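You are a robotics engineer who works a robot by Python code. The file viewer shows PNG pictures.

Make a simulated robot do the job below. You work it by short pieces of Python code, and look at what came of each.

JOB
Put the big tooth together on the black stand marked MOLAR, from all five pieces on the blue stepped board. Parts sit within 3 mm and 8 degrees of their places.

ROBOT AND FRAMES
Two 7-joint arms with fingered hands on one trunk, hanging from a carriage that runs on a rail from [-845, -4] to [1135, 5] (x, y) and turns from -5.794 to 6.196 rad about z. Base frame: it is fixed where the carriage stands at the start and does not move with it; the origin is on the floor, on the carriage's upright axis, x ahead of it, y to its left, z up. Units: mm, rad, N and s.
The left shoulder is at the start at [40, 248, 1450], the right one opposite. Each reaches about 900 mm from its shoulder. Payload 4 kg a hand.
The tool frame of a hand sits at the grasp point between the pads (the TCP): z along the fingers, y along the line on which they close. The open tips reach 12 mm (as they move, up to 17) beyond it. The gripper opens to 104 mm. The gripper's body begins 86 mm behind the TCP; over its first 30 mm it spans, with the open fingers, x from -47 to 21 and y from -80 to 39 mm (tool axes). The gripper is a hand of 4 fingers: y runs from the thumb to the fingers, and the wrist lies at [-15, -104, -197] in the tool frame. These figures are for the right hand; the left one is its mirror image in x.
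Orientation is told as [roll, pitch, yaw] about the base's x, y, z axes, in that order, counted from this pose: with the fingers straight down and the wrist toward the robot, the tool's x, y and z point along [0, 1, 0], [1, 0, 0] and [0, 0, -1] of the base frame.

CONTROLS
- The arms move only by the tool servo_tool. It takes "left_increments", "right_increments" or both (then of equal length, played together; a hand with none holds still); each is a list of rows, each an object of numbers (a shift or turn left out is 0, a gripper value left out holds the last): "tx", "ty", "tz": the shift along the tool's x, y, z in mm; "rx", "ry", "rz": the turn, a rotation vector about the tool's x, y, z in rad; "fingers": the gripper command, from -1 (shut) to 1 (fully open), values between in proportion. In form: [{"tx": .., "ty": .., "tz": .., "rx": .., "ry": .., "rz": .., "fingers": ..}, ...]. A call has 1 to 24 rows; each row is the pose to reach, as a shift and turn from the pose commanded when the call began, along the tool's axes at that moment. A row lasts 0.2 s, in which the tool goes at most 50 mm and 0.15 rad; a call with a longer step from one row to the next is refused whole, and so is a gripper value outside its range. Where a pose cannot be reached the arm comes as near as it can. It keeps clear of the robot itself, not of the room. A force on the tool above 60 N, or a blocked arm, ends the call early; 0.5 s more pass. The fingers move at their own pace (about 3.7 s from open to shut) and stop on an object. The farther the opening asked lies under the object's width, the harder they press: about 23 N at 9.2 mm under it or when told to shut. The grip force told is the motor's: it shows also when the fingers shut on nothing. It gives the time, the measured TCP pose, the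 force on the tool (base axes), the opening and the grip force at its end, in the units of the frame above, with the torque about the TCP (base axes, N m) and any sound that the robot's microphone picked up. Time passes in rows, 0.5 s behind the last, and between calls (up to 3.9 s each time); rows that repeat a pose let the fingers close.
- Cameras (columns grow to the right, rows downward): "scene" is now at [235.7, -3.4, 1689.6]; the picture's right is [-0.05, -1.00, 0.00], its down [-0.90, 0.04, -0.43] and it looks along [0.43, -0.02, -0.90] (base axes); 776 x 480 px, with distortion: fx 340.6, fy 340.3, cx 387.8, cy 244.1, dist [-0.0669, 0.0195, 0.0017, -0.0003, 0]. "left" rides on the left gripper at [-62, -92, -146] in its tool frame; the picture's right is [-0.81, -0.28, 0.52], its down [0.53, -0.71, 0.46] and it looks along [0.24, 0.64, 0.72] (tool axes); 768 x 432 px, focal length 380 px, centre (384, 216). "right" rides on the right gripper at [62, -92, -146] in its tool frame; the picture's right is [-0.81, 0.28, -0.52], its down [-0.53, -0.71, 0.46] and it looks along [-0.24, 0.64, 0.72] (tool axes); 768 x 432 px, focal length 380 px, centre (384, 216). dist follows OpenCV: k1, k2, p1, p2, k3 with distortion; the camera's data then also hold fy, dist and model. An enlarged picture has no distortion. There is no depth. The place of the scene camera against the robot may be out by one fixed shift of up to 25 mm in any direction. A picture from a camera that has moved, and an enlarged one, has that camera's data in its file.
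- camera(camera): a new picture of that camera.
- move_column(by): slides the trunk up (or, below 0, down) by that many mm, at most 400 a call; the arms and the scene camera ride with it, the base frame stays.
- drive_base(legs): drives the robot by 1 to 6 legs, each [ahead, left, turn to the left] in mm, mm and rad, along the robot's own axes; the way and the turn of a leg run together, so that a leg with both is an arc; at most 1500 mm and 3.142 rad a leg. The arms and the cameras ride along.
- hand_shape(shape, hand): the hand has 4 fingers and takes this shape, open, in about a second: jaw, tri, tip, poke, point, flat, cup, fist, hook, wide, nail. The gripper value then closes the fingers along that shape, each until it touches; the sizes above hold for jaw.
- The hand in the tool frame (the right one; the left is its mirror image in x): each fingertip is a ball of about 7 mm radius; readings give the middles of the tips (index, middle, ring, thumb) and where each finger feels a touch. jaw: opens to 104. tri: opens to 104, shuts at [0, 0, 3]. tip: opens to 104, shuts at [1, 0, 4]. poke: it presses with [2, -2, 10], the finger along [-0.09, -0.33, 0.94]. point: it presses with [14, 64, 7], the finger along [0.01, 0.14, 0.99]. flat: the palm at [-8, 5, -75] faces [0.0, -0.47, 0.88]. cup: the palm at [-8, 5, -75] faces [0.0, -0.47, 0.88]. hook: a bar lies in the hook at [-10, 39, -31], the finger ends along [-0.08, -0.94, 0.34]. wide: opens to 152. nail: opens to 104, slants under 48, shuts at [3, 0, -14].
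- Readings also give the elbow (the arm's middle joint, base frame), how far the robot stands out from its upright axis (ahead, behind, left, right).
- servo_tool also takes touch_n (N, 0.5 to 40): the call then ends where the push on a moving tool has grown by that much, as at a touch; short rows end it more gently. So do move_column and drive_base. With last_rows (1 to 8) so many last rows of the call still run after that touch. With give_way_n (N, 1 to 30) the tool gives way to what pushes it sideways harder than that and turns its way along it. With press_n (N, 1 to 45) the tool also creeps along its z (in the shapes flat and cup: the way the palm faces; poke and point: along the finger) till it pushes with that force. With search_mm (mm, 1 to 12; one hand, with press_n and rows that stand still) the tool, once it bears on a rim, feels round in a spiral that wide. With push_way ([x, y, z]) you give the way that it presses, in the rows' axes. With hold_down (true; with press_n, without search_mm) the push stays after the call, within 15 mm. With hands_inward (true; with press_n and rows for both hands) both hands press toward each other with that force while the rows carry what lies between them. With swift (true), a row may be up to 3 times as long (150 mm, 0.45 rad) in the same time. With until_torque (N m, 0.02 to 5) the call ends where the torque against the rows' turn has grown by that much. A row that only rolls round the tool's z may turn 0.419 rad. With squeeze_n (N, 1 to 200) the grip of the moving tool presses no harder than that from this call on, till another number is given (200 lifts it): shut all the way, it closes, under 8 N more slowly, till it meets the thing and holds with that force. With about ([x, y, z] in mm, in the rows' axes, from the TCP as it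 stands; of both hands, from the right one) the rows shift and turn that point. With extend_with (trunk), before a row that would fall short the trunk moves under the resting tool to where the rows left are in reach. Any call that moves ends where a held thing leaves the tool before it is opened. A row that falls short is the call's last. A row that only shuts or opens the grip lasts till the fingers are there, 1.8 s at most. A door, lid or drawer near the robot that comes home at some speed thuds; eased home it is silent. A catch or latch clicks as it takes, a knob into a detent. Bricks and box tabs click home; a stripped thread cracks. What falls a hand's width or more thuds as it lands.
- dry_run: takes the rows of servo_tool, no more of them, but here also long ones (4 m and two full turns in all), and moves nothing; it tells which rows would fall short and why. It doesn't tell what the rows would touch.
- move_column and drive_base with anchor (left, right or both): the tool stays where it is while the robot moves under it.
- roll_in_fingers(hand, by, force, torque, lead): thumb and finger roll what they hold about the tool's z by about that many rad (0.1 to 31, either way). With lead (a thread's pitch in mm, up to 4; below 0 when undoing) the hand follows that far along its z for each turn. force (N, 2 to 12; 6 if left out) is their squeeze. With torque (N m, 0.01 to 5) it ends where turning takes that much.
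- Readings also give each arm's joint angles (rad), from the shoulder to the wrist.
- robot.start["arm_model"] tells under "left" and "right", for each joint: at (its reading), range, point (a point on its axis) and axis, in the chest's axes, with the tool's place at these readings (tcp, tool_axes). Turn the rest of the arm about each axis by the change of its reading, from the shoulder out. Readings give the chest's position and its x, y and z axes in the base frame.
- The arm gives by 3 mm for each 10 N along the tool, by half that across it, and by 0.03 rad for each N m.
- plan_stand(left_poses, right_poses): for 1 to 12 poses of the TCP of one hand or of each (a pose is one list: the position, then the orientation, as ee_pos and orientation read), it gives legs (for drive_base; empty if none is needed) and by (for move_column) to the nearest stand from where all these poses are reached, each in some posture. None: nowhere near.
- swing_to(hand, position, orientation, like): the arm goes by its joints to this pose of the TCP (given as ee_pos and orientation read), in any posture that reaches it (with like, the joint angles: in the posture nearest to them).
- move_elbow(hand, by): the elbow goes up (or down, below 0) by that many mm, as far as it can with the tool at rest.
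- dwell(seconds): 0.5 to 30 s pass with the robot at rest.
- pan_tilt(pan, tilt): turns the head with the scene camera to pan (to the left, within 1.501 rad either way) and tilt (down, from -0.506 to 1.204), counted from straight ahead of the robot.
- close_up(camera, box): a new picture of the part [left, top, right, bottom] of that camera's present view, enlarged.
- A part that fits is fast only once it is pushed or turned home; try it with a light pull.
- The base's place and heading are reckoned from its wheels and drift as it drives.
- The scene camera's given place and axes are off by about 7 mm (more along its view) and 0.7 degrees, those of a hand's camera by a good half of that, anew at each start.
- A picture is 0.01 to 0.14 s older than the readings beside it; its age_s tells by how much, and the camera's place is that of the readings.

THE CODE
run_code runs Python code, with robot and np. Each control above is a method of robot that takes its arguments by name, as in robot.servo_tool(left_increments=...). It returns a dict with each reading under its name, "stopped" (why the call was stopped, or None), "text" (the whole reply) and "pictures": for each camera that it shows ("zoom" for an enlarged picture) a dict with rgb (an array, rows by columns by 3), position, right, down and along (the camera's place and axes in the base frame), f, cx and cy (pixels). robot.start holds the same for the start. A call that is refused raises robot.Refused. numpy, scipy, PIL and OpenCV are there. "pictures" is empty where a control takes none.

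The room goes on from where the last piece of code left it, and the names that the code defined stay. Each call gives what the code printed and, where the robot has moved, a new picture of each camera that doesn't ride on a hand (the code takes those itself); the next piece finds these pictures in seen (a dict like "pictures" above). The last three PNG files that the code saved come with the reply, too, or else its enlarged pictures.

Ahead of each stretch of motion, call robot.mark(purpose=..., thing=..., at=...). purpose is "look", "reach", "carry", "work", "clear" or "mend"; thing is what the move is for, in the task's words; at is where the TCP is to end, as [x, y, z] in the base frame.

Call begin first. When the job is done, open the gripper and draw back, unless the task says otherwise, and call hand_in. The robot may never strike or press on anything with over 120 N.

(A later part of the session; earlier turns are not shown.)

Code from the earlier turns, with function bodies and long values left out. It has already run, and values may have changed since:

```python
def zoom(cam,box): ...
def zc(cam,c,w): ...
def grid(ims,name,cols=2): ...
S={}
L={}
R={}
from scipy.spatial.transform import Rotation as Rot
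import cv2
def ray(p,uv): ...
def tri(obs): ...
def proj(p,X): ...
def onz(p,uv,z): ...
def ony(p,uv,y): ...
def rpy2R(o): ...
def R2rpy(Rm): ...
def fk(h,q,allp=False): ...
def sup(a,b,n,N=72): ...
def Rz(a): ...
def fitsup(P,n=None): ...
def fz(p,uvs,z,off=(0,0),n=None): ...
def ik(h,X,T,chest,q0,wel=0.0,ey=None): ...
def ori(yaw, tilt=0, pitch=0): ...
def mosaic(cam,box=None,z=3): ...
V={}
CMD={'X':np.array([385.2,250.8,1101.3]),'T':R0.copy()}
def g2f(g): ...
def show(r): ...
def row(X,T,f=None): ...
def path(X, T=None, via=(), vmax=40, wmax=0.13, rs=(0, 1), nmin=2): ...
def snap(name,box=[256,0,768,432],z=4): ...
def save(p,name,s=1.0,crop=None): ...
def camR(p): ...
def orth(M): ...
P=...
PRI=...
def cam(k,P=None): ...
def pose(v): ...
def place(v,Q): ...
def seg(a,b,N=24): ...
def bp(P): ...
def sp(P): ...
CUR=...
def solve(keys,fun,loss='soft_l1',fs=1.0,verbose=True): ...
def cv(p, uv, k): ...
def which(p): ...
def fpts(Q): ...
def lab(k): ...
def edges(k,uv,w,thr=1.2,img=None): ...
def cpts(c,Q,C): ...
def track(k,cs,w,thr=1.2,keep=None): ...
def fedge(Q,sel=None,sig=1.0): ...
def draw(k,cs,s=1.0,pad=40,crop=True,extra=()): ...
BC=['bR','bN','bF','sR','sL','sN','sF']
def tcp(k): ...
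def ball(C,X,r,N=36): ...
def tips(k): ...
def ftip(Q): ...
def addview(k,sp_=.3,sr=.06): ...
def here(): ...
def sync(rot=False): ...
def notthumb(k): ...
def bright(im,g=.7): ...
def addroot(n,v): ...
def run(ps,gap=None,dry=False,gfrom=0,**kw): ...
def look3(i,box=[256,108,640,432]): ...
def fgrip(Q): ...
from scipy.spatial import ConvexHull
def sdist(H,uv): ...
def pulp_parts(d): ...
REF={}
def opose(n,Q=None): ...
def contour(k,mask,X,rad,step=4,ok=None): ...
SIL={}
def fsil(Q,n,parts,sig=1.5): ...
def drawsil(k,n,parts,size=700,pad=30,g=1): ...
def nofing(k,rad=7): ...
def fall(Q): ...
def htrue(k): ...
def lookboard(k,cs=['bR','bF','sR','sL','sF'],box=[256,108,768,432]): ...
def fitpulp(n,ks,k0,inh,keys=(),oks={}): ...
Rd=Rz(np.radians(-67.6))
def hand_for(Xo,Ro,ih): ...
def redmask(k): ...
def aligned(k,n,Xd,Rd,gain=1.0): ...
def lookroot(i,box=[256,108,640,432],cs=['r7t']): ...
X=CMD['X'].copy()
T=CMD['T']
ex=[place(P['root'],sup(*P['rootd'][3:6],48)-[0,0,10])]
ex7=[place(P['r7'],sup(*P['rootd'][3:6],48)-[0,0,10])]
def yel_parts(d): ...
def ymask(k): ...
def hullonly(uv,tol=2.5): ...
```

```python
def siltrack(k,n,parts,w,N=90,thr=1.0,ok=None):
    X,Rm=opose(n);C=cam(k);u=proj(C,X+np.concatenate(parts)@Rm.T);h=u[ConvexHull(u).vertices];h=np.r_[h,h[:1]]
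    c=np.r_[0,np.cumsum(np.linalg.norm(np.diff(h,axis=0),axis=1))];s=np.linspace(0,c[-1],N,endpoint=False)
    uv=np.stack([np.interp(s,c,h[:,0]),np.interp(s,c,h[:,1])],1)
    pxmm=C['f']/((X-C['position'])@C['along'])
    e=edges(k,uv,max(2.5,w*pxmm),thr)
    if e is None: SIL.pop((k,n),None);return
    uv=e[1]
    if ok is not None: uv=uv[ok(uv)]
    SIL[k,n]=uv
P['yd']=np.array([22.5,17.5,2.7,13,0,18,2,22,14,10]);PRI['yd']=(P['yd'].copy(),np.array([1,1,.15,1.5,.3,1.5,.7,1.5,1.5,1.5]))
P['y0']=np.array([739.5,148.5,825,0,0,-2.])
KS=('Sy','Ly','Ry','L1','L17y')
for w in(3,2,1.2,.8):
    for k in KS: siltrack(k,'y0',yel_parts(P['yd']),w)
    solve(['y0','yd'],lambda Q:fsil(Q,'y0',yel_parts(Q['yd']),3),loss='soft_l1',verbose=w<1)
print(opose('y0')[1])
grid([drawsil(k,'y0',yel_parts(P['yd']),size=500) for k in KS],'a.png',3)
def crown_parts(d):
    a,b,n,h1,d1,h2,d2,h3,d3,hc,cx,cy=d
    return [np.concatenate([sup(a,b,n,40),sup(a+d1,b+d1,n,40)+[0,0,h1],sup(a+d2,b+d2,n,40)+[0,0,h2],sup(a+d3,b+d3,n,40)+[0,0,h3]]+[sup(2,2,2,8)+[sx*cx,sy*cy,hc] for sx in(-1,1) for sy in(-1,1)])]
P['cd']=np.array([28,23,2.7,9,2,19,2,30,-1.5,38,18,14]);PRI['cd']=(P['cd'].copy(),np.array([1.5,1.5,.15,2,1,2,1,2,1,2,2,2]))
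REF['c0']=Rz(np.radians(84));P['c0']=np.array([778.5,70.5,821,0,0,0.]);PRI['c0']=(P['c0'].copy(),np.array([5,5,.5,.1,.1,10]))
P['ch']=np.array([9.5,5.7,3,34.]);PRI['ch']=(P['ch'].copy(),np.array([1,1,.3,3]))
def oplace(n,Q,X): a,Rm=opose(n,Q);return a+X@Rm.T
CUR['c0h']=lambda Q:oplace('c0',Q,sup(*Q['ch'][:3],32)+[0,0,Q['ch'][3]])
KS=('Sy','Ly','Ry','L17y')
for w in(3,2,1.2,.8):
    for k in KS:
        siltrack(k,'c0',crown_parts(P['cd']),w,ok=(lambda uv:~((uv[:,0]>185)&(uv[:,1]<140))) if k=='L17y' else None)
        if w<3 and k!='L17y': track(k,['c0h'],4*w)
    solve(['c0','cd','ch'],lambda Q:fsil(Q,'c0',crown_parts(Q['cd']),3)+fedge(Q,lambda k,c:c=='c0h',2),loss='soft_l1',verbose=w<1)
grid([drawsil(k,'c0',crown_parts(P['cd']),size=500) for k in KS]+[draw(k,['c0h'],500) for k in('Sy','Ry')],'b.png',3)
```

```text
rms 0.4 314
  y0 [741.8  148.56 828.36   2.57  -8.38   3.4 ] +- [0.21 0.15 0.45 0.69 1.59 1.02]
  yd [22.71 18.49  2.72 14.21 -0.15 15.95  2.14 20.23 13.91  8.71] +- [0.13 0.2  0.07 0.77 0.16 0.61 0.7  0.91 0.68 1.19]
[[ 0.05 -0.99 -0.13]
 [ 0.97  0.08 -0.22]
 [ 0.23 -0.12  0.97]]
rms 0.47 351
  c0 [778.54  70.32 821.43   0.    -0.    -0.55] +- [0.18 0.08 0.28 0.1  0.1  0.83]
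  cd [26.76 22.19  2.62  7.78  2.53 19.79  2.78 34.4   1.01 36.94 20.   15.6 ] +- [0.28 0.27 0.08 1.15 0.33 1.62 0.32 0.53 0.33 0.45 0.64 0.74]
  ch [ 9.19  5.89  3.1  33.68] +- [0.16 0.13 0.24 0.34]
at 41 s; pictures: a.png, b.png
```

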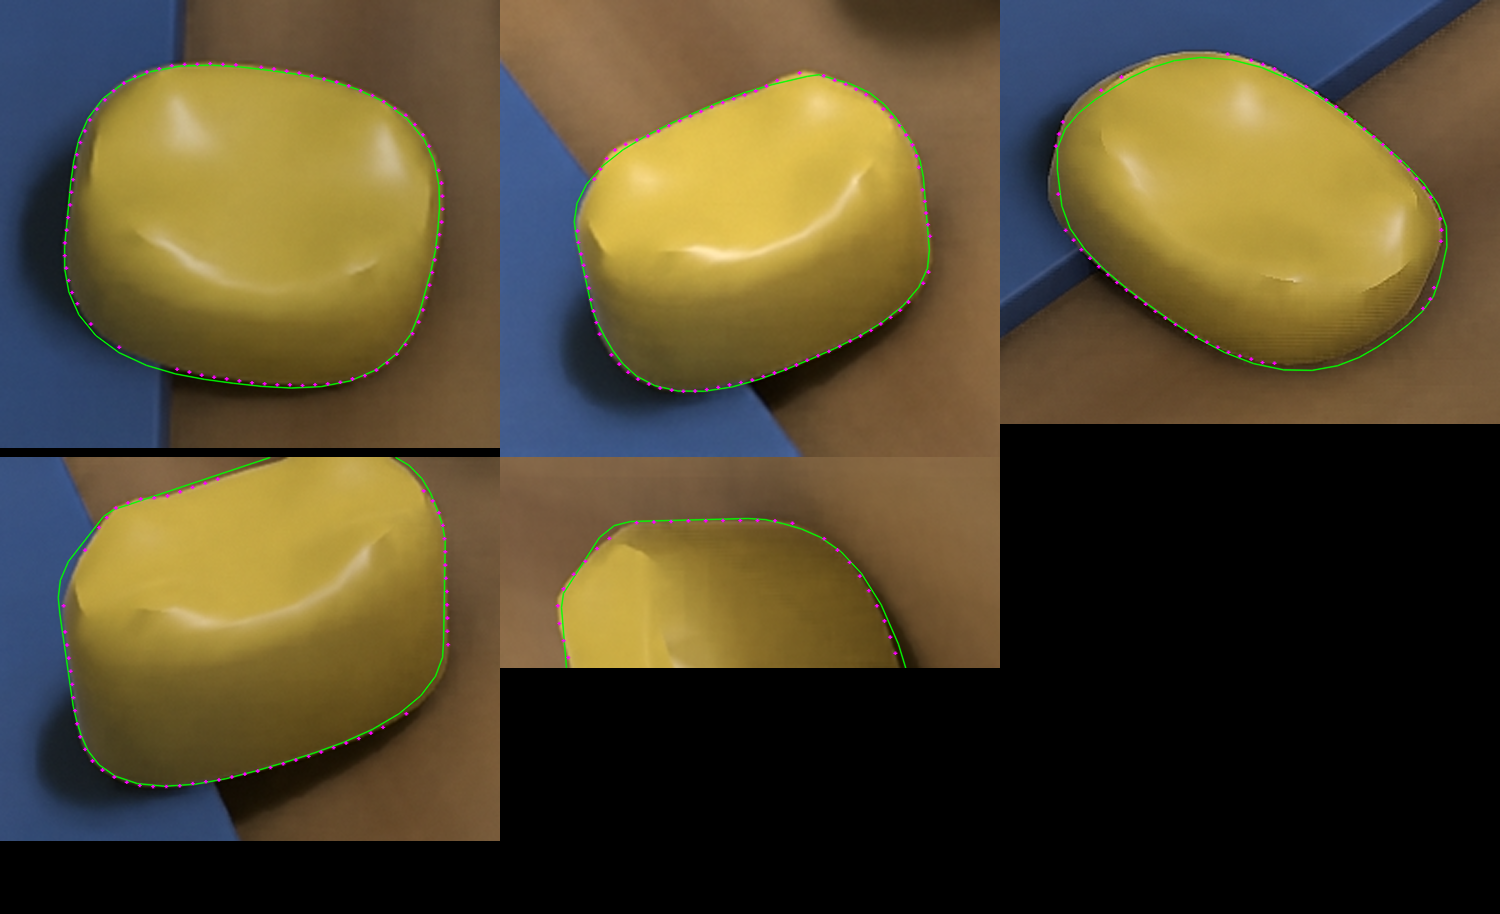

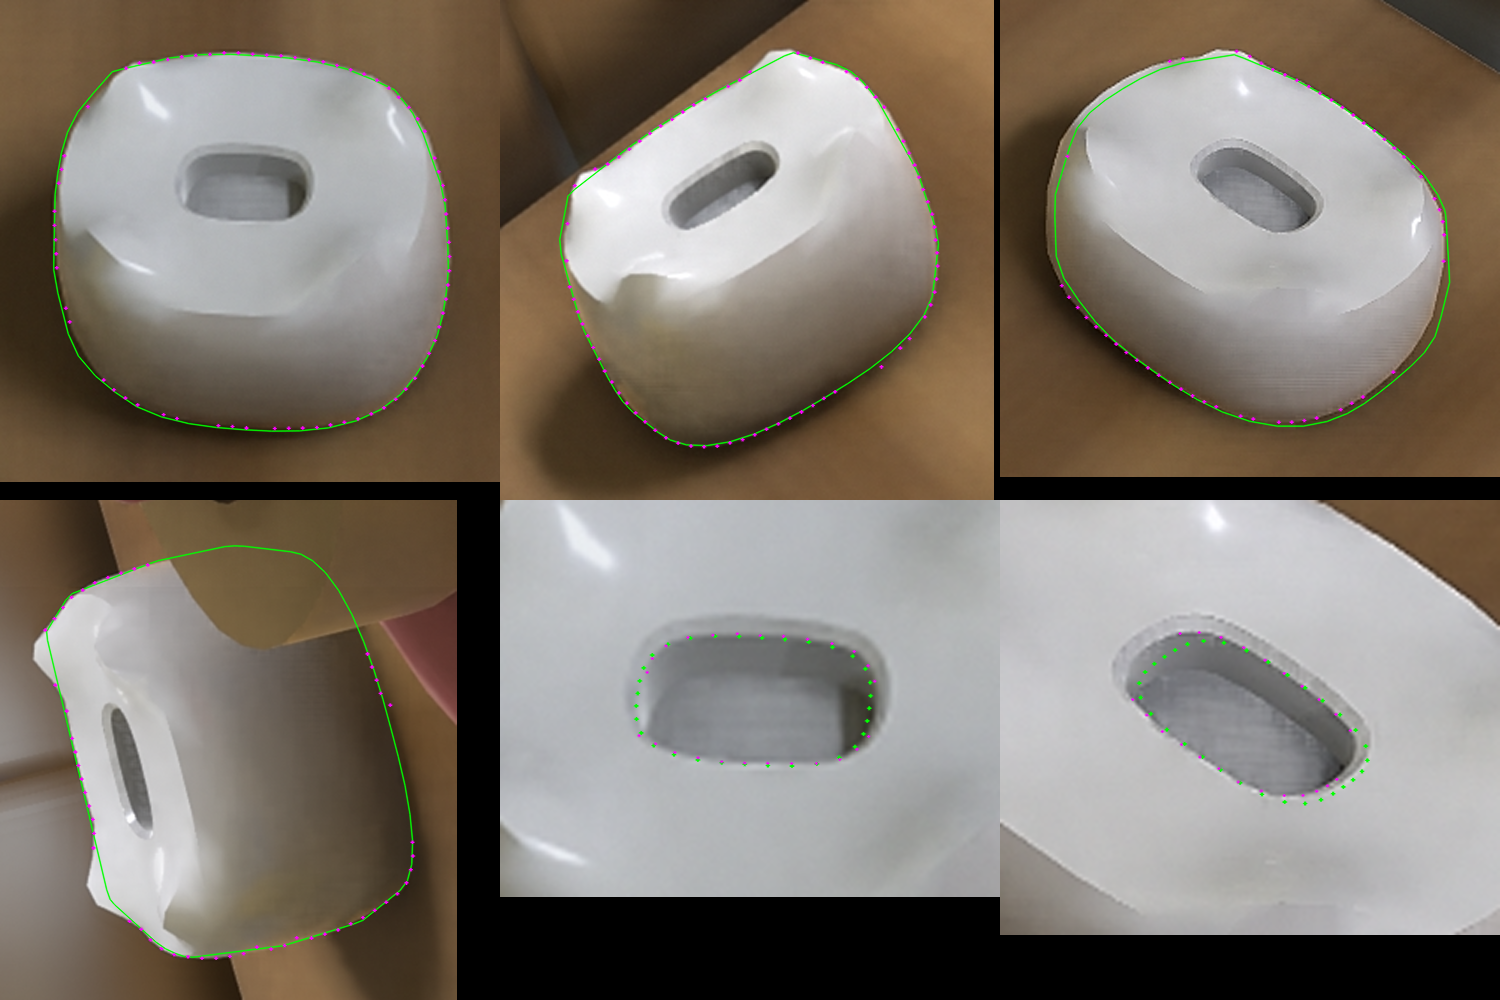

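```python
def cusps(a,b,n,h,hc,cx,cy,r=1.5):
    out=[];q=sup(a,b,n,48)
    for sx in(-1,1):
        for sy in(-1,1):
            m=(q[:,0]*sx>a*.35)&(q[:,1]*sy>b*.25)
            out.append(np.concatenate([q[m]+[0,0,h],[[sx*a*.35,sy*b*.25,h]],sup(r,r,2,8)+[sx*cx,sy*cy,hc]]))
    return out
def yel_parts(d):
    a,b,n,h1,da,h2,d2,hc,cx,cy=d
    return [np.concatenate([sup(a,b,n,40),sup(a-da,b-da,n,40)+[0,0,h1],sup(a-d2,b-d2,n,40)+[0,0,h2]])]+cusps(a-d2,b-d2,n,h2,hc,cx,cy,2)
def crown_parts(d):
    a,b,n,h1,d1,h2,d2,h3,d3,hc,cx,cy=d
    return [np.concatenate([sup(a,b,n,40),sup(a+d1,b+d1,n,40)+[0,0,h1],sup(a+d2,b+d2,n,40)+[0,0,h2],sup(a+d3,b+d3,n,40)+[0,0,h3],sup(a+d3-1.6,b+d3-1.6,n,40)+[0,0,h3+4]])]+cusps(a+d3-1.6,b+d3-1.6,n,h3+4,hc,cx,cy)
def siltrack(k,n,parts,w,N=100,thr=1.0,ok=None):
    X,Rm=opose(n);C=cam(k);U=[proj(C,X+p@Rm.T) for p in parts];a=np.concatenate(U).min(0)-4;b=np.concatenate(U).max(0)+4
    s=800/max(b-a);m=np.zeros((801,801),np.uint8)
    for u in U: cv2.fillConvexPoly(m,np.round((u[ConvexHull(u).vertices]-a)*s).astype(np.int32),1)
    h=max(cv2.findContours(m,cv2.RETR_EXTERNAL,cv2.CHAIN_APPROX_NONE)[0],key=len)[:,0]/s+a
    uv=h[np.linspace(0,len(h),N,endpoint=False).astype(int)]
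    pxmm=C['f']/((X-C['position'])@C['along'])
    e=edges(k,uv,max(2.5,w*pxmm),thr)
    if e is None: SIL.pop((k,n),None);return
    uv=e[1]
    if ok is not None: uv=uv[ok(uv)]
    SIL[k,n]=uv
P['yd']=np.array([22.5,17.7,2.7,15,0,19,2,23,14,10]);PRI['yd']=(P['yd'].copy(),np.array([1,1,.15,1.5,.3,1.5,.7,1.5,1.5,1.5]))
P['cd']=np.array([27,22,2.6,8,2.5,20,2.9,31,1,41,18,14]);PRI['cd']=(P['cd'].copy(),np.array([1,1,.1,2,1,2,1,2,1,2,2,2]))
P['y0']=np.array([740.5,148.5,824.8,0.5,0,0.])
def fycon(Q):
    X,Rm=opose('y0',Q);e=place(bp(Q),[[160,0,0],[190,0,0]])
    low=(X+sup(*Q['yd'][:3],60)@Rm.T)[:,2].min()
    return [(e-X)@Rm[:,2]/.05,[(low-(Q['board'][2]-6))/.15]]
def fcon(Q): return [[(Q['c0'][2]-(Q['board'][2]-6))/.15]]
KY=('Sy','Ly','Ry','L1','L17y');KC=('Sy','Ly','Ry','L17y');PRI['vL17y']=PRI['vL17'];PRI['vLy']=(P['vL0'].copy(),np.array([.1]*3+[.01]*3))
PRI['vL17y']=(P['vL17'].copy(),np.array([.4]*3+[.1]*3))
for w in(2.5,1.5,1,.8):
    for k in KY: siltrack(k,'y0',yel_parts(P['yd']),w)
    for k in KC:
        siltrack(k,'c0',crown_parts(P['cd']),w,ok=(lambda uv:~((uv[:,0]>185)&(uv[:,1]<140))) if k=='L17y' else None)
        if k!='L17y': track(k,['c0h'],4*w)
    solve(['y0','yd','c0','cd','ch','cR','vL17y'],lambda Q:fsil(Q,'y0',yel_parts(Q['yd']),3)+fycon(Q)*6+fcon(Q)+fsil(Q,'c0',crown_parts(Q['cd']),3)+fedge(Q,lambda k,c:c=='c0h' or k[0]=='R',2),loss='soft_l1',verbose=w<1)
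print(opose('y0')[1],np.degrees(np.arctan2(*opose('y0')[1][1::-1,0])))
grid([drawsil(k,'y0',yel_parts(P['yd']),size=450) for k in KY]+[drawsil(k,'c0',crown_parts(P['cd']),size=450) for k in KC],'a.png',3)
```

```text
rms 0.37 1126
  y0 [742.45 148.6  824.84   0.54  -0.14   1.18] +- [0.16 0.08 0.02 0.12 0.15 0.77]
  yd [22.58 17.94  2.6  16.23 -0.47 19.75  2.03 22.44 13.35 10.3 ] +- [0.13 0.17 0.06 0.43 0.15 0.43 0.47 0.6  0.54 0.96]
  c0 [779.03  70.01 820.71   0.01   0.     0.  ] +- [0.17 0.08 0.13 0.1  0.1  0.63]
  cd [26.74 22.31  2.59  7.74  2.38 20.07  2.77 31.03  1.95 40.28 18.46 14.67] +- [0.21 0.2  0.05 1.06 0.26 1.69 0.24 0.29 0.24 0.44 0.38 0.61]
  ch [ 9.29  5.9   2.98 33.69] +- [0.12 0.13 0.22 0.24]
  cR [-0.93  2.02 -0.18  0.13  0.28  0.15] +- [0.49 0.33 0.36 0.04 0.05 0.05]
  vL17y [-0.59  1.19  0.02  0.13  0.06  0.01] +- [0.37 0.35 0.35 0.08 0.05 0.06]
[[ 0.12 -0.99  0.  ]
 [ 0.98  0.12 -0.18]
 [ 0.18  0.02  0.98]] 83.07057587173004
at 41 s; pictures: a.png
```

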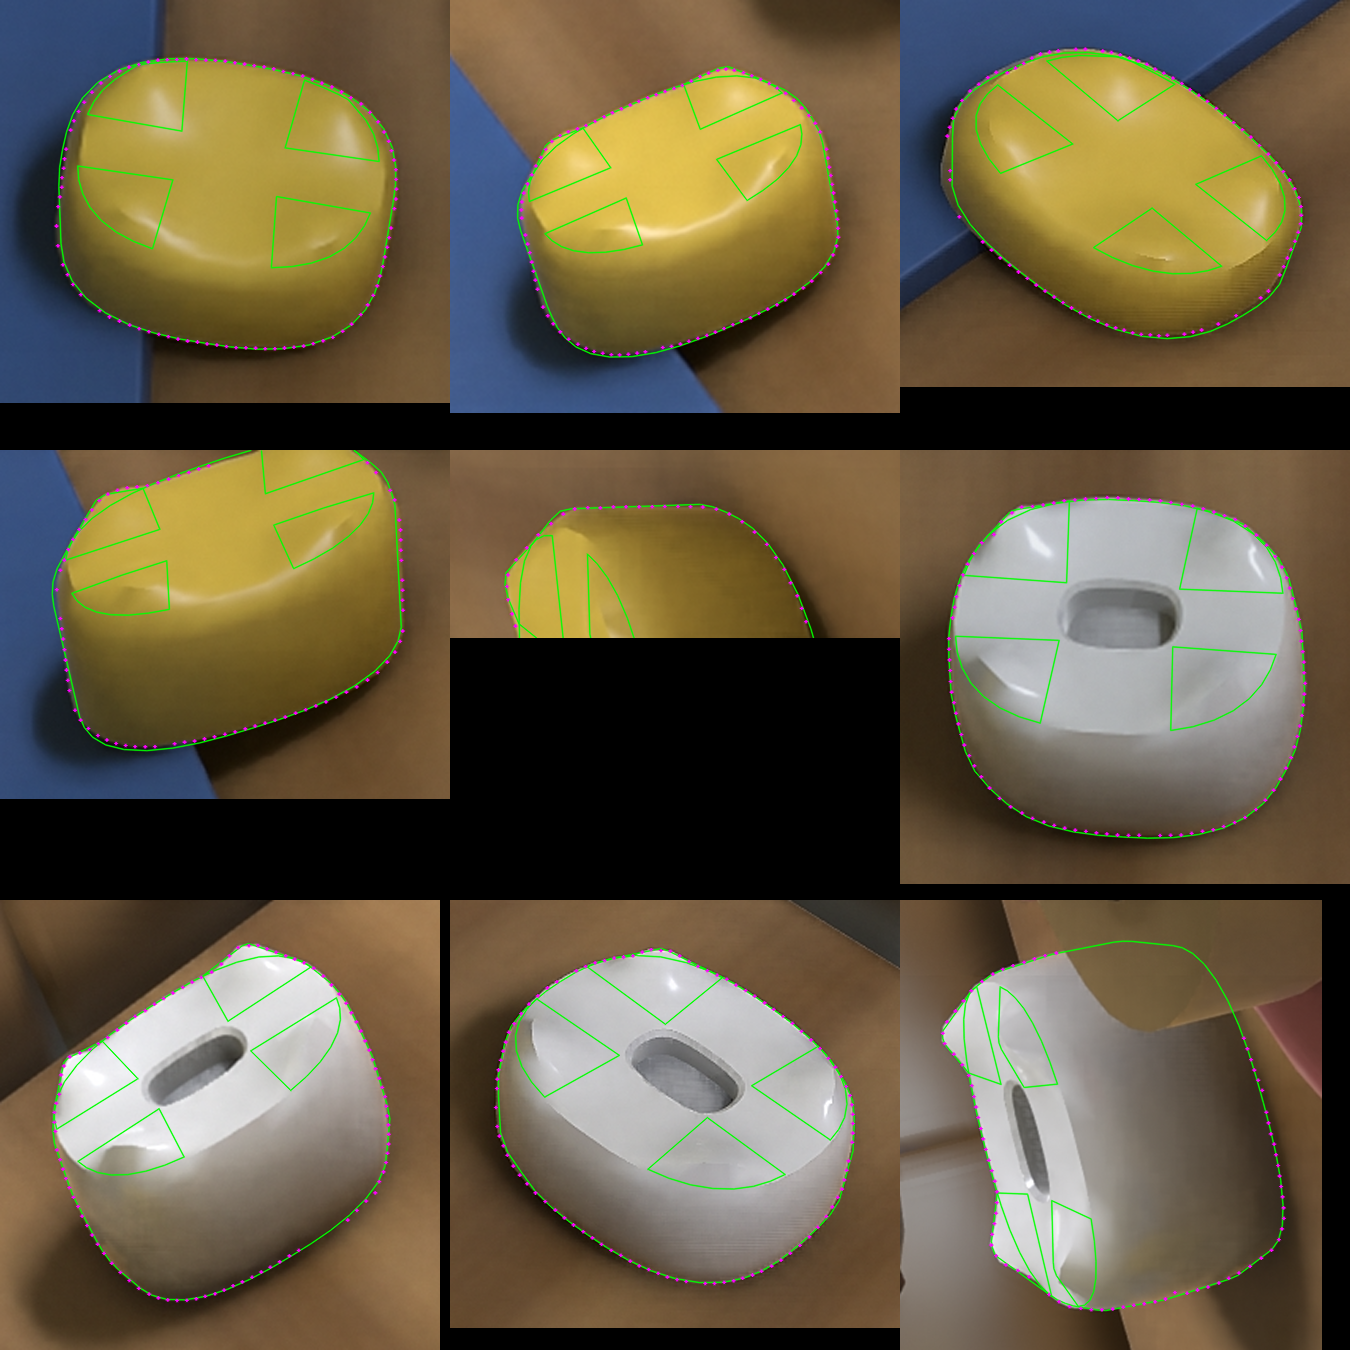

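```python
Xy,Ry_=opose('y0');Tg=np.stack([Ry_[:,0],-Ry_[:,1],-Ry_[:,2]],1)
Xg=Xy+Ry_[:,2]*10.5-Tg@[-0.3,0,3.6];print(Xg)
robot.mark(purpose='reach',thing='yellow dentine piece',at=Xg.round(1).tolist())
show(robot.hand_shape(shape='tri',hand='left'))
Xh=Xg-Tg[:,2]*60
ps=path(Xh+[-195,0,8],Tg,via=[CMD['X']+[-5,50,35],Xh+[-195,0,45]],wmax=0.142)
run(ps,dry=True)
print(np.array([p[0] for p in ps]).round())
r=run(ps,gap=58)
sync()
V['S18']=mosaic('scene',[200,175,440,460],5);V['S18w']=zoom('scene',[0,120,240,320]);V['R18']=zoom('right',[0,240,200,352])
snap('L18',[256,0,768,432],4);addview('L18',.9,.1)
save(draw('L18',BC+['r7t'],.55,crop=False),'a.png');grid([V['S18w'],V['R18']],'b.png')
```

```text
[742.5  146.31 838.76]
t 42.0 stopped: None
 pos [585.7, 26.6, 948.8] meas-cmd [ 1.39 -0.23 -0.95] rot err deg [ 0.31 -0.03  0.27]
 F [0.3, -0.4, -0.9] M [0.02, 0.02, -0.02] gap 102.1 grip 0.0 tips [[-8.9, 58.1, 2.9], [8.8, 54.5, 3.7], [25.4, -6.8, -55.5], [0.3, -59.8, 2.1]]
 q [0.642, 0.401, -1.386, 1.422, -0.436, -0.665, 0.321] elbow [229.2, 346.7, 1206.1] out [666.0, 94.0, 422.0, 412.0] chest [-0.4, -0.1, 1450.8]
11 every row is in reach
left fingertips at the last pose, as now bent (base frame): [[605.0, 121.0, 900.0], [604.0, 138.0, 902.0], [545.0, 150.0, 965.0], [489.0, 142.0, 905.0]]
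[[584.  33. 954.]
 [581.  47. 960.]
 [577.  63. 963.]
 [572.  79. 962.]
 [566.  94. 957.]
 [561. 108. 950.]
 [556. 119. 941.]
 [551. 128. 930.]
 [549. 133. 918.]
 [548. 135. 910.]
 [548. 135. 906.]]
t 44.7 stopped: None
 pos [550.3, 134.3, 905.2] meas-cmd [ 2.73 -1.04 -0.54] rot err deg [-0.23 -0.2  -0.01]
 F [0.0, -0.2, -0.8] M [-0.04, 0.0, 0.06] gap 57.7 grip 0.1 tips [[-8.7, 35.6, 4.2], [9.2, 36.4, 3.9], [24.4, -7.0, -54.7], [-0.3, -37.1, 2.6]]
 q [0.464, 0.422, -0.983, 1.447, 0.044, -1.061, 0.81] elbow [192.6, 356.6, 1184.2] out [666.0, 94.0, 440.0, 412.0] chest [-0.2, 0.1, 1450.9]
 + left joints allow a turn about the tool's z of [2.094, -1.745]
settled [549.08 134.89 907.2 ] minus cmd [ 1.51 -0.44  1.45] [-0.01 -0.13  0.02]
at 45 s; pictures: scene, a.png, b.png
```

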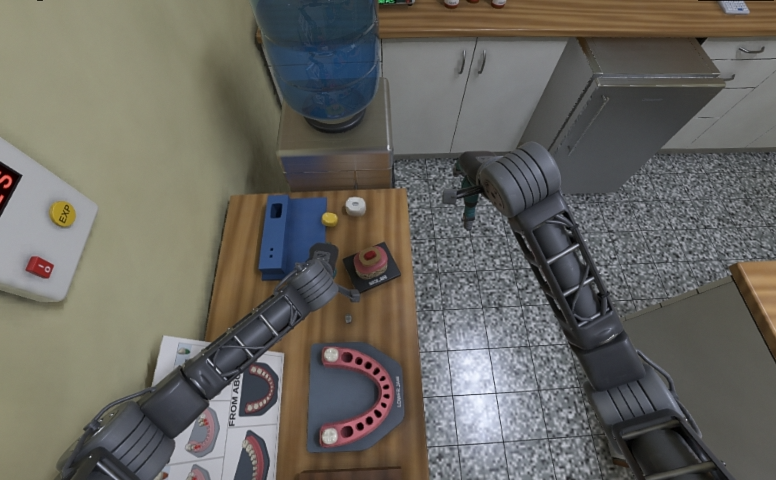

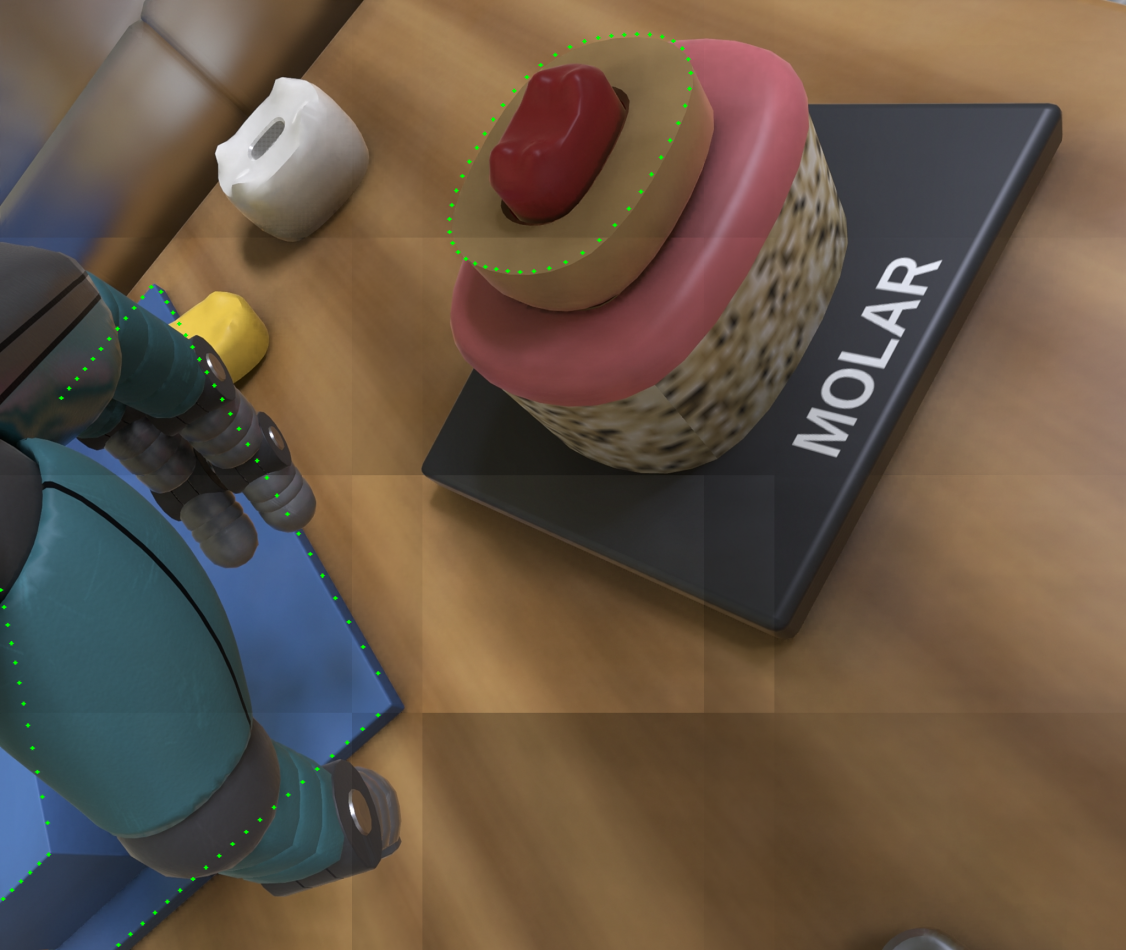

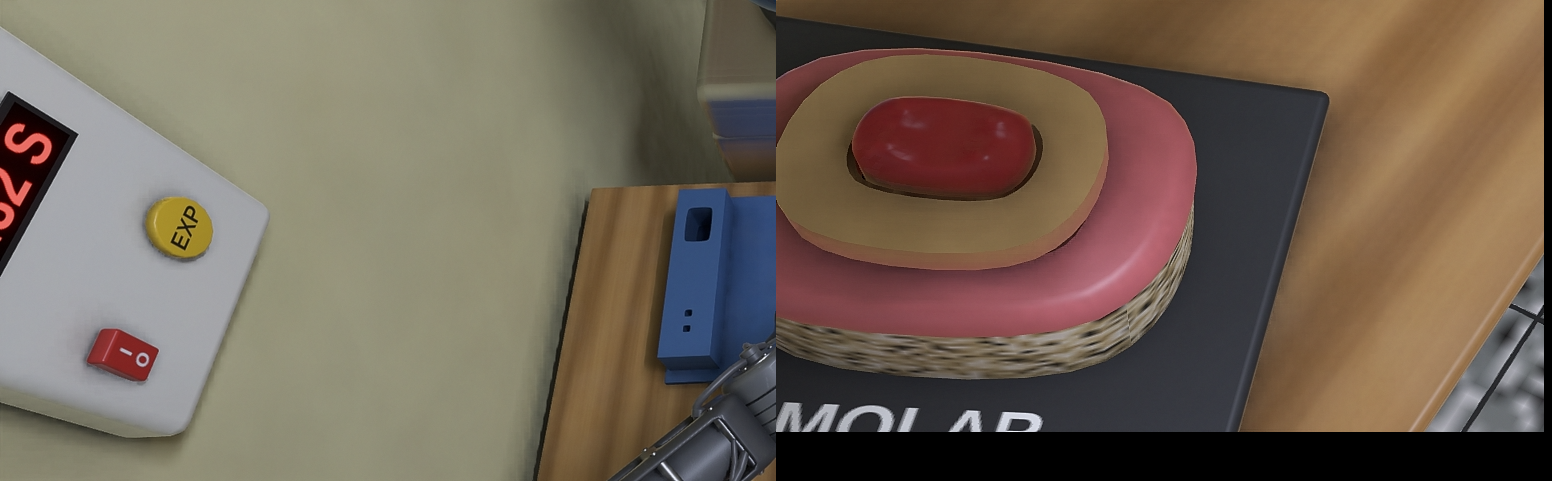

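```python
q0=np.array(r['left_joint angles'])
for ey in (355,320,290,260,230):
    q,e,el,w=ik('left',CMD['X'],CMD['T'],np.array([0,0,1450.9]),q0,1,ey);print(q,round(e,1),el.round())
C=cam('S18w')
for y in (430,460,490): print(y,ony(C,(183,432),y),ony(C,(122,355),y),ony(C,(266,212),y),ony(C,(130,437),y+30))
```

```text
[ 0.45  0.41 -0.95  1.45  0.03 -1.07  0.79] 0.0 [ 188.  355. 1181.]
[ 0.3   0.28 -0.7   1.45 -0.08 -1.06  0.59] 0.0 [ 155.  320. 1155.]
[ 0.22  0.18 -0.55  1.45 -0.16 -1.05  0.45] 0.0 [ 136.  290. 1142.]
[ 0.16  0.07 -0.42  1.45 -0.23 -1.02  0.33] 0.0 [ 121.  260. 1135.]
[ 0.13 -0.03 -0.3   1.45 -0.29 -1.    0.21] 0.0 [ 110.  230. 1133.]
430 [ 381.64  430.   1266.75] [ 409.55  430.   1314.87] [ 526.44  430.   1270.35] [ 380.22  460.   1265.67]
460 [ 391.38  460.   1236.97] [ 421.23  460.   1288.44] [ 546.24  460.   1240.83] [ 389.23  490.   1237.76]
490 [ 401.13  490.   1207.2 ] [ 432.91  490.   1262.01] [ 566.04  490.   1211.3 ] [ 398.25  520.   1209.85]
at 45 s; pictures: none, as the robot has not moved
```

```python
r=robot.move_elbow(hand='left',by=-45);show(r)
if r['stands out'][2]<395:
    b0=np.array(r['chest position'])
    r=robot.drive_base(legs=[[194,0,0]])
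    CMD['X']=CMD['X']+np.array(r['chest position'])-b0
    show(r);print(r['robot x, y, heading'],r['chest axes'])
    sync()
    V['S19']=mosaic('scene',[200,240,450,470],5);addview('S19',6,.4)
    snap('L19',[256,0,768,432],4);addview('L19',6,.4)
    save(draw('L19',BC+['r7t','c0h'],.55,crop=False),'a.png');save(draw('S19',BC+['r7t','c0h'],.9,crop=False),'b.png')
```

```text
t 46.1 stopped: None
 pos [549.6, 136.0, 906.0] meas-cmd [2.03 0.66 0.26] rot err deg [-0.12 -0.21 -0.13]
 F [0.7, -0.3, 0.3] M [0.0, -0.02, 0.0] gap 57.7 grip 0.0 tips [[-8.7, 35.6, 4.2], [9.2, 36.4, 3.9], [24.4, -7.0, -54.7], [-0.3, -37.1, 2.6]]
 q [0.222, 0.178, -0.546, 1.447, -0.159, -1.042, 0.447] elbow [136.3, 288.8, 1140.3] out [666.0, 94.0, 365.0, 412.0] chest [-0.2, 0.2, 1451.3]
t 47.9 stopped: None
 pos [746.3, 132.2, 905.9] meas-cmd [ 2.43 -3.04  0.06] rot err deg [-0.05 -0.1  -0.36]
 F [0.2, 0.1, 0.4] M [0.02, 0.01, 0.02] gap 57.7 grip 0.0 tips [[-8.7, 35.6, 4.2], [9.2, 36.4, 3.9], [24.4, -7.0, -54.7], [-0.3, -37.1, 2.6]]
 q [0.222, 0.178, -0.548, 1.447, -0.161, -1.042, 0.45] elbow [334.0, 286.8, 1142.0] out [666.0, 94.0, 364.0, 412.0] chest [196.1, 0.1, 1451.4]
[196.1, -0.8, -0.004] [[1.0, -0.0033, 0.0003], [0.0033, 1.0, 0.0], [-0.0003, 0.0, 1.0]]
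settled [747.26 133.51 907.19] minus cmd [ 3.39 -1.73  1.34] [-0.04 -0.1  -0.33]
at 48 s; pictures: scene, a.png, b.png
```

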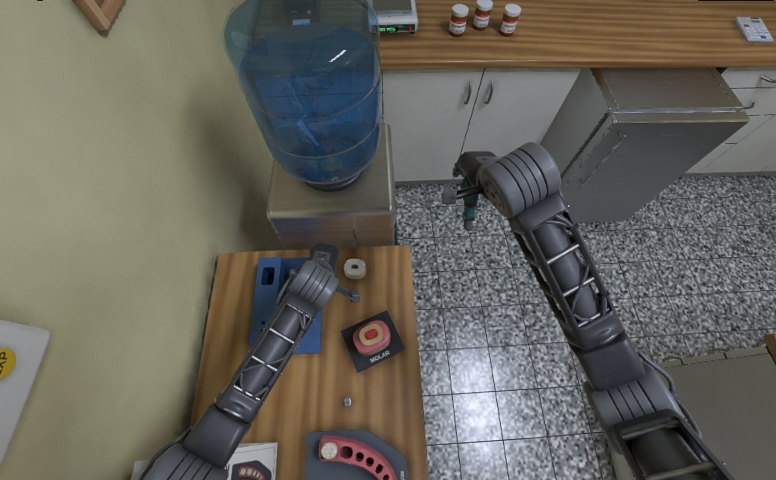

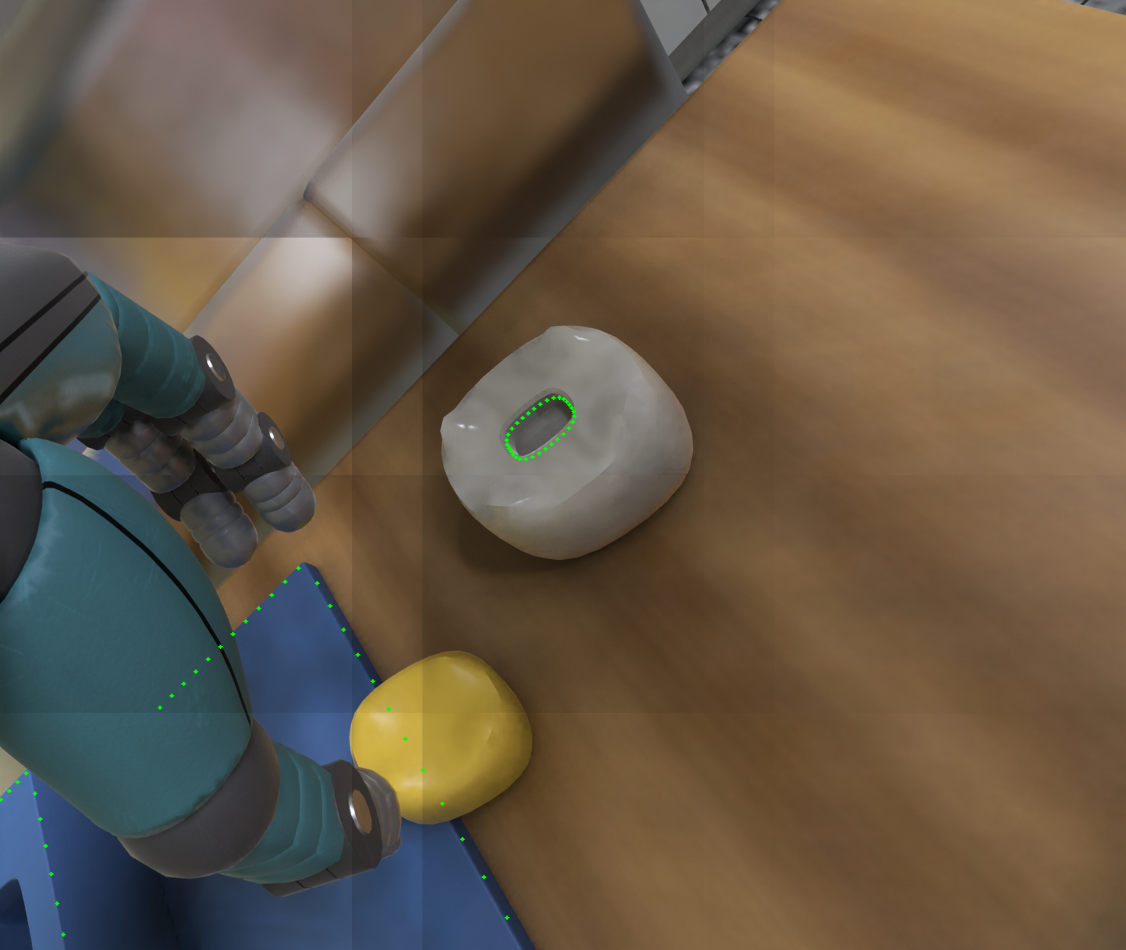

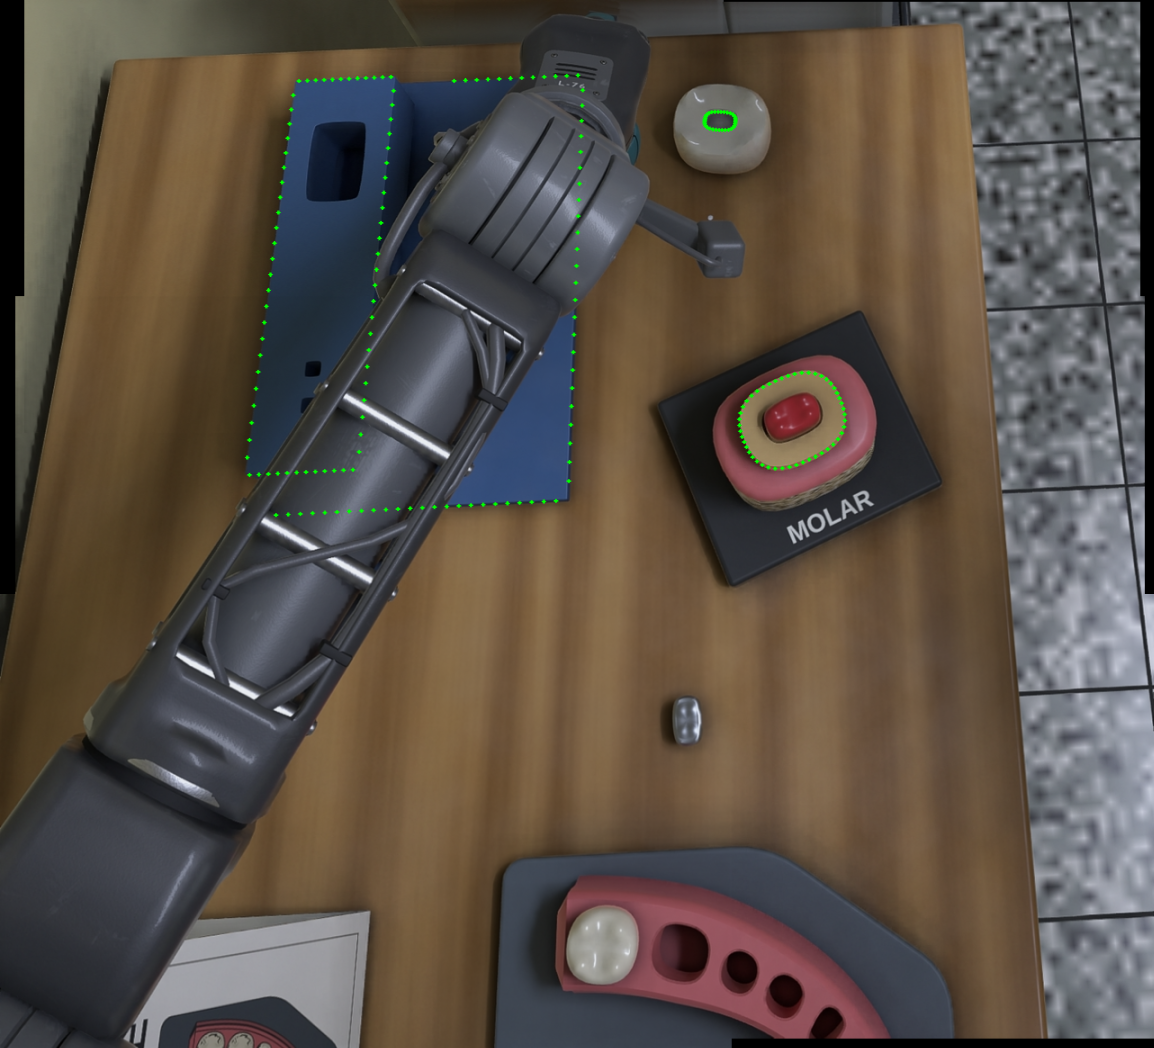

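```python
CMD['X']=np.array([746.3,133.1,906.3]);CMD['T']=Rot.from_rotvec(np.radians([-.05,-.1,-.28])).as_matrix()@CMD['T']
PRI['vL19']=(np.zeros(6),np.array([1.5,1.5,1,.1,.1,.15]));PRI['vS19']=(np.zeros(6),np.array([1.5,1.5,.5,.03,.03,.15]))
for w in (10,5,3):
    track('L19',['bR','bF','c0h'],w,keep=notthumb('L19'));track('L18',['bR','bN','r7t','c0h'],w,thr=.8,keep=notthumb('L18'))
    track('S19',['sL','sF','sR','bN','r7t','c0h'],min(w,4),keep=notthumb('S19'))
    solve(['vL18','vL19','vS19'],lambda Q:fedge(Q,lambda k,c:k in('L18','L19','S19')),loss='cauchy',verbose=w==3)
KY=('Sy','Ly','Ry','L1','L17y','L18','L19');KC=('Sy','Ly','Ry','L17y','L18','L19','S19')
for w in(1.5,1,.7):
    for k in KY: siltrack(k,'y0',yel_parts(P['yd']),w,ok=nofing(k) if k in('L18','L19') else None)
    for k in KC: siltrack(k,'c0',crown_parts(P['cd']),w,ok=(lambda uv:~((uv[:,0]>185)&(uv[:,1]<140))) if k=='L17y' else None)
    solve(['y0','yd','c0','cd','ch','vL19'],lambda Q:fsil(Q,'y0',yel_parts(Q['yd']),3)+fycon(Q)*6+fcon(Q)+fsil(Q,'c0',crown_parts(Q['cd']),3)+fedge(Q,lambda k,c:c=='c0h' or k=='L19',2),loss='soft_l1',verbose=w<1)
print(opose('y0')[1],np.degrees(np.arctan2(*opose('y0')[1][1::-1,0])),htrue('L19')[0]-CMD['X'])
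grid([drawsil('L19','y0',yel_parts(P['yd']),size=700),drawsil('L19','c0',crown_parts(P['cd']),size=700)],'a.png')
```

```text
rms 0.47 188
  vL18 [ 0.16  0.07  1.7   0.05  0.14 -0.04] +- [0.14 0.16 0.23 0.05 0.05 0.03]
  vL19 [-0.32 -0.73 -0.28 -0.01 -0.03  0.17] +- [0.86 0.57 0.87 0.1  0.09 0.08]
  vS19 [-1.19  0.15  0.33  0.02 -0.01 -0.09] +- [0.4  0.41 0.34 0.03 0.03 0.03]
rms 0.31 1303
  y0 [742.7  148.63 824.85   0.53  -0.36   2.38] +- [0.13 0.07 0.02 0.12 0.11 0.52]
  yd [22.61 18.18  2.67 15.4  -0.47 19.63  2.13 22.23 13.09 10.36] +- [0.1  0.12 0.05 0.36 0.13 0.37 0.39 0.56 0.53 0.89]
  c0 [779.12  70.01 820.72   0.02  -0.01  -0.08] +- [0.13 0.06 0.12 0.09 0.1  0.41]
  cd [26.84 22.27  2.61  8.43  2.32 20.16  2.68 31.16  1.73 40.52 18.4  14.15] +- [0.16 0.14 0.04 0.79 0.18 1.38 0.17 0.22 0.17 0.38 0.26 0.48]
  ch [ 9.3   5.9   2.97 33.63] +- [0.11 0.13 0.21 0.2 ]
  vL19 [-1.1   0.85 -0.55 -0.05 -0.04 -0.16] +- [0.35 0.41 0.3  0.09 0.09 0.08]
[[ 0.1  -1.    0.  ]
 [ 0.98  0.1  -0.18]
 [ 0.18  0.02  0.98]] 84.31075891639242 [0.16 0.87 0.34]
at 48 s; pictures: a.png
```

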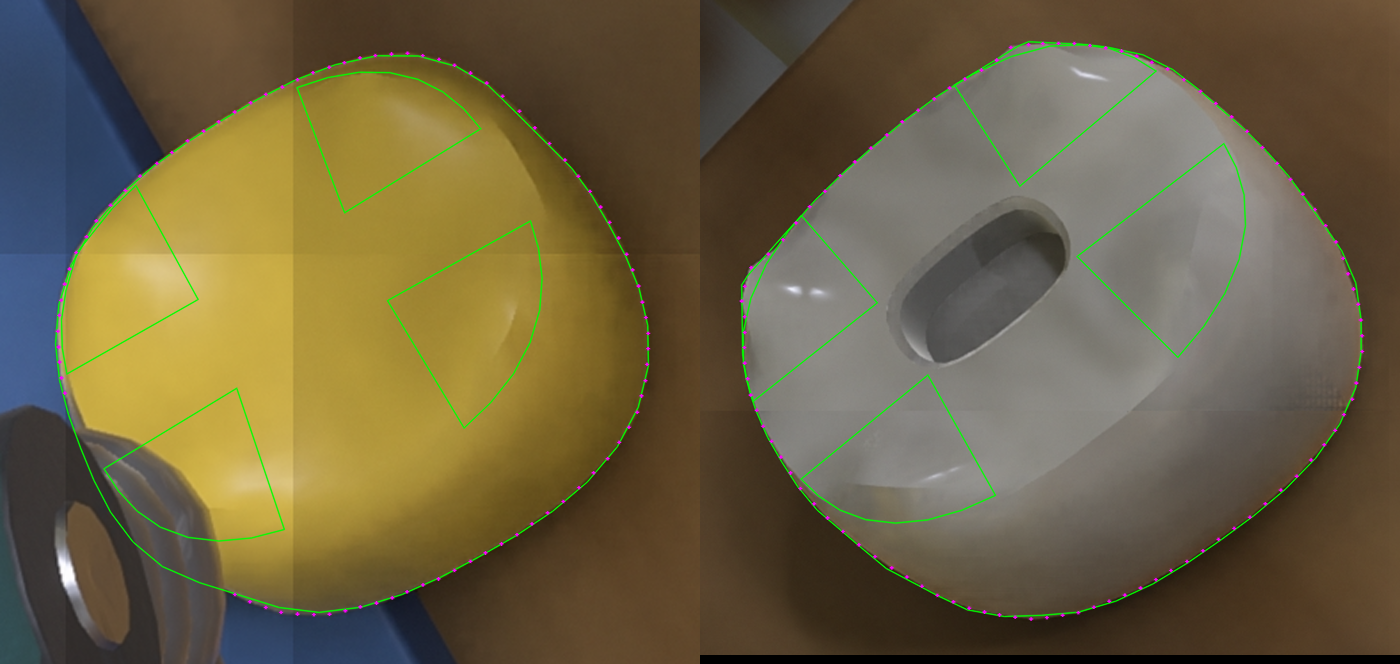

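```python
Xy,Ry_=opose('y0');Tg=np.stack([Ry_[:,0],-Ry_[:,1],-Ry_[:,2]],1)
Xg=Xy+Ry_[:,2]*11-Tg@[-0.2,-0.3,3.6];print(Xg)
r=run(path(Xg-[0.1,0.5,0.2],Tg,via=[Xg-Tg[:,2]*35],vmax=20))
sync()
lookboard('L20',['bR','bF','c0h'],[256,0,640,432])
X,T=htrue('L20');print(X,X-Xg)
print('tips in cap frame',(X+np.array(r['left_fingertips'])[[0,1,3]]@T.T-Xy)@Ry_)
grid([drawsil('L20','y0',yel_parts(P['yd']),pad=200,size=800),draw('L20',['bR','bF','c0h'],800,crop=False)],'a.png')
```

```text
[743.04 146.13 839.23]
t 49.3 stopped: None
 pos [743.3, 146.0, 838.6] meas-cmd [ 0.36  0.37 -0.43] rot err deg [ 0.02  0.05 -0.13]
 F [0.0, 0.2, 0.7] M [0.01, 0.02, 0.01] gap 57.7 grip 0.1 tips [[-8.7, 35.6, 4.2], [9.2, 36.4, 3.9], [24.4, -7.0, -54.7], [-0.3, -37.1, 2.6]]
 q [0.283, 0.22, -0.679, 1.227, -0.169, -0.878, 0.632] elbow [352.6, 296.1, 1149.2] out [666.0, 94.0, 380.0, 412.0] chest [196.5, 0.1, 1450.9]
 + left joints allow a turn about the tool's z of [1.571, -1.396]
settled [744.46 145.89 840.14] minus cmd [1.53 0.25 1.11] [ 0.12  0.15 -0.18]
rms 0.76 14
  vL20 [ 0.91  0.13 -1.15 -0.07 -0.05  0.09] +- [0.45 0.29 0.34 0.09 0.09 0.09]
[745.35 146.   838.97] [ 2.31 -0.13 -0.26]
tips in cap frame [[ -8.52 -38.2   10.11]
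 [  9.38 -39.03  10.41]
 [  0.01  34.48  11.83]]
at 49 s; pictures: scene, a.png
```

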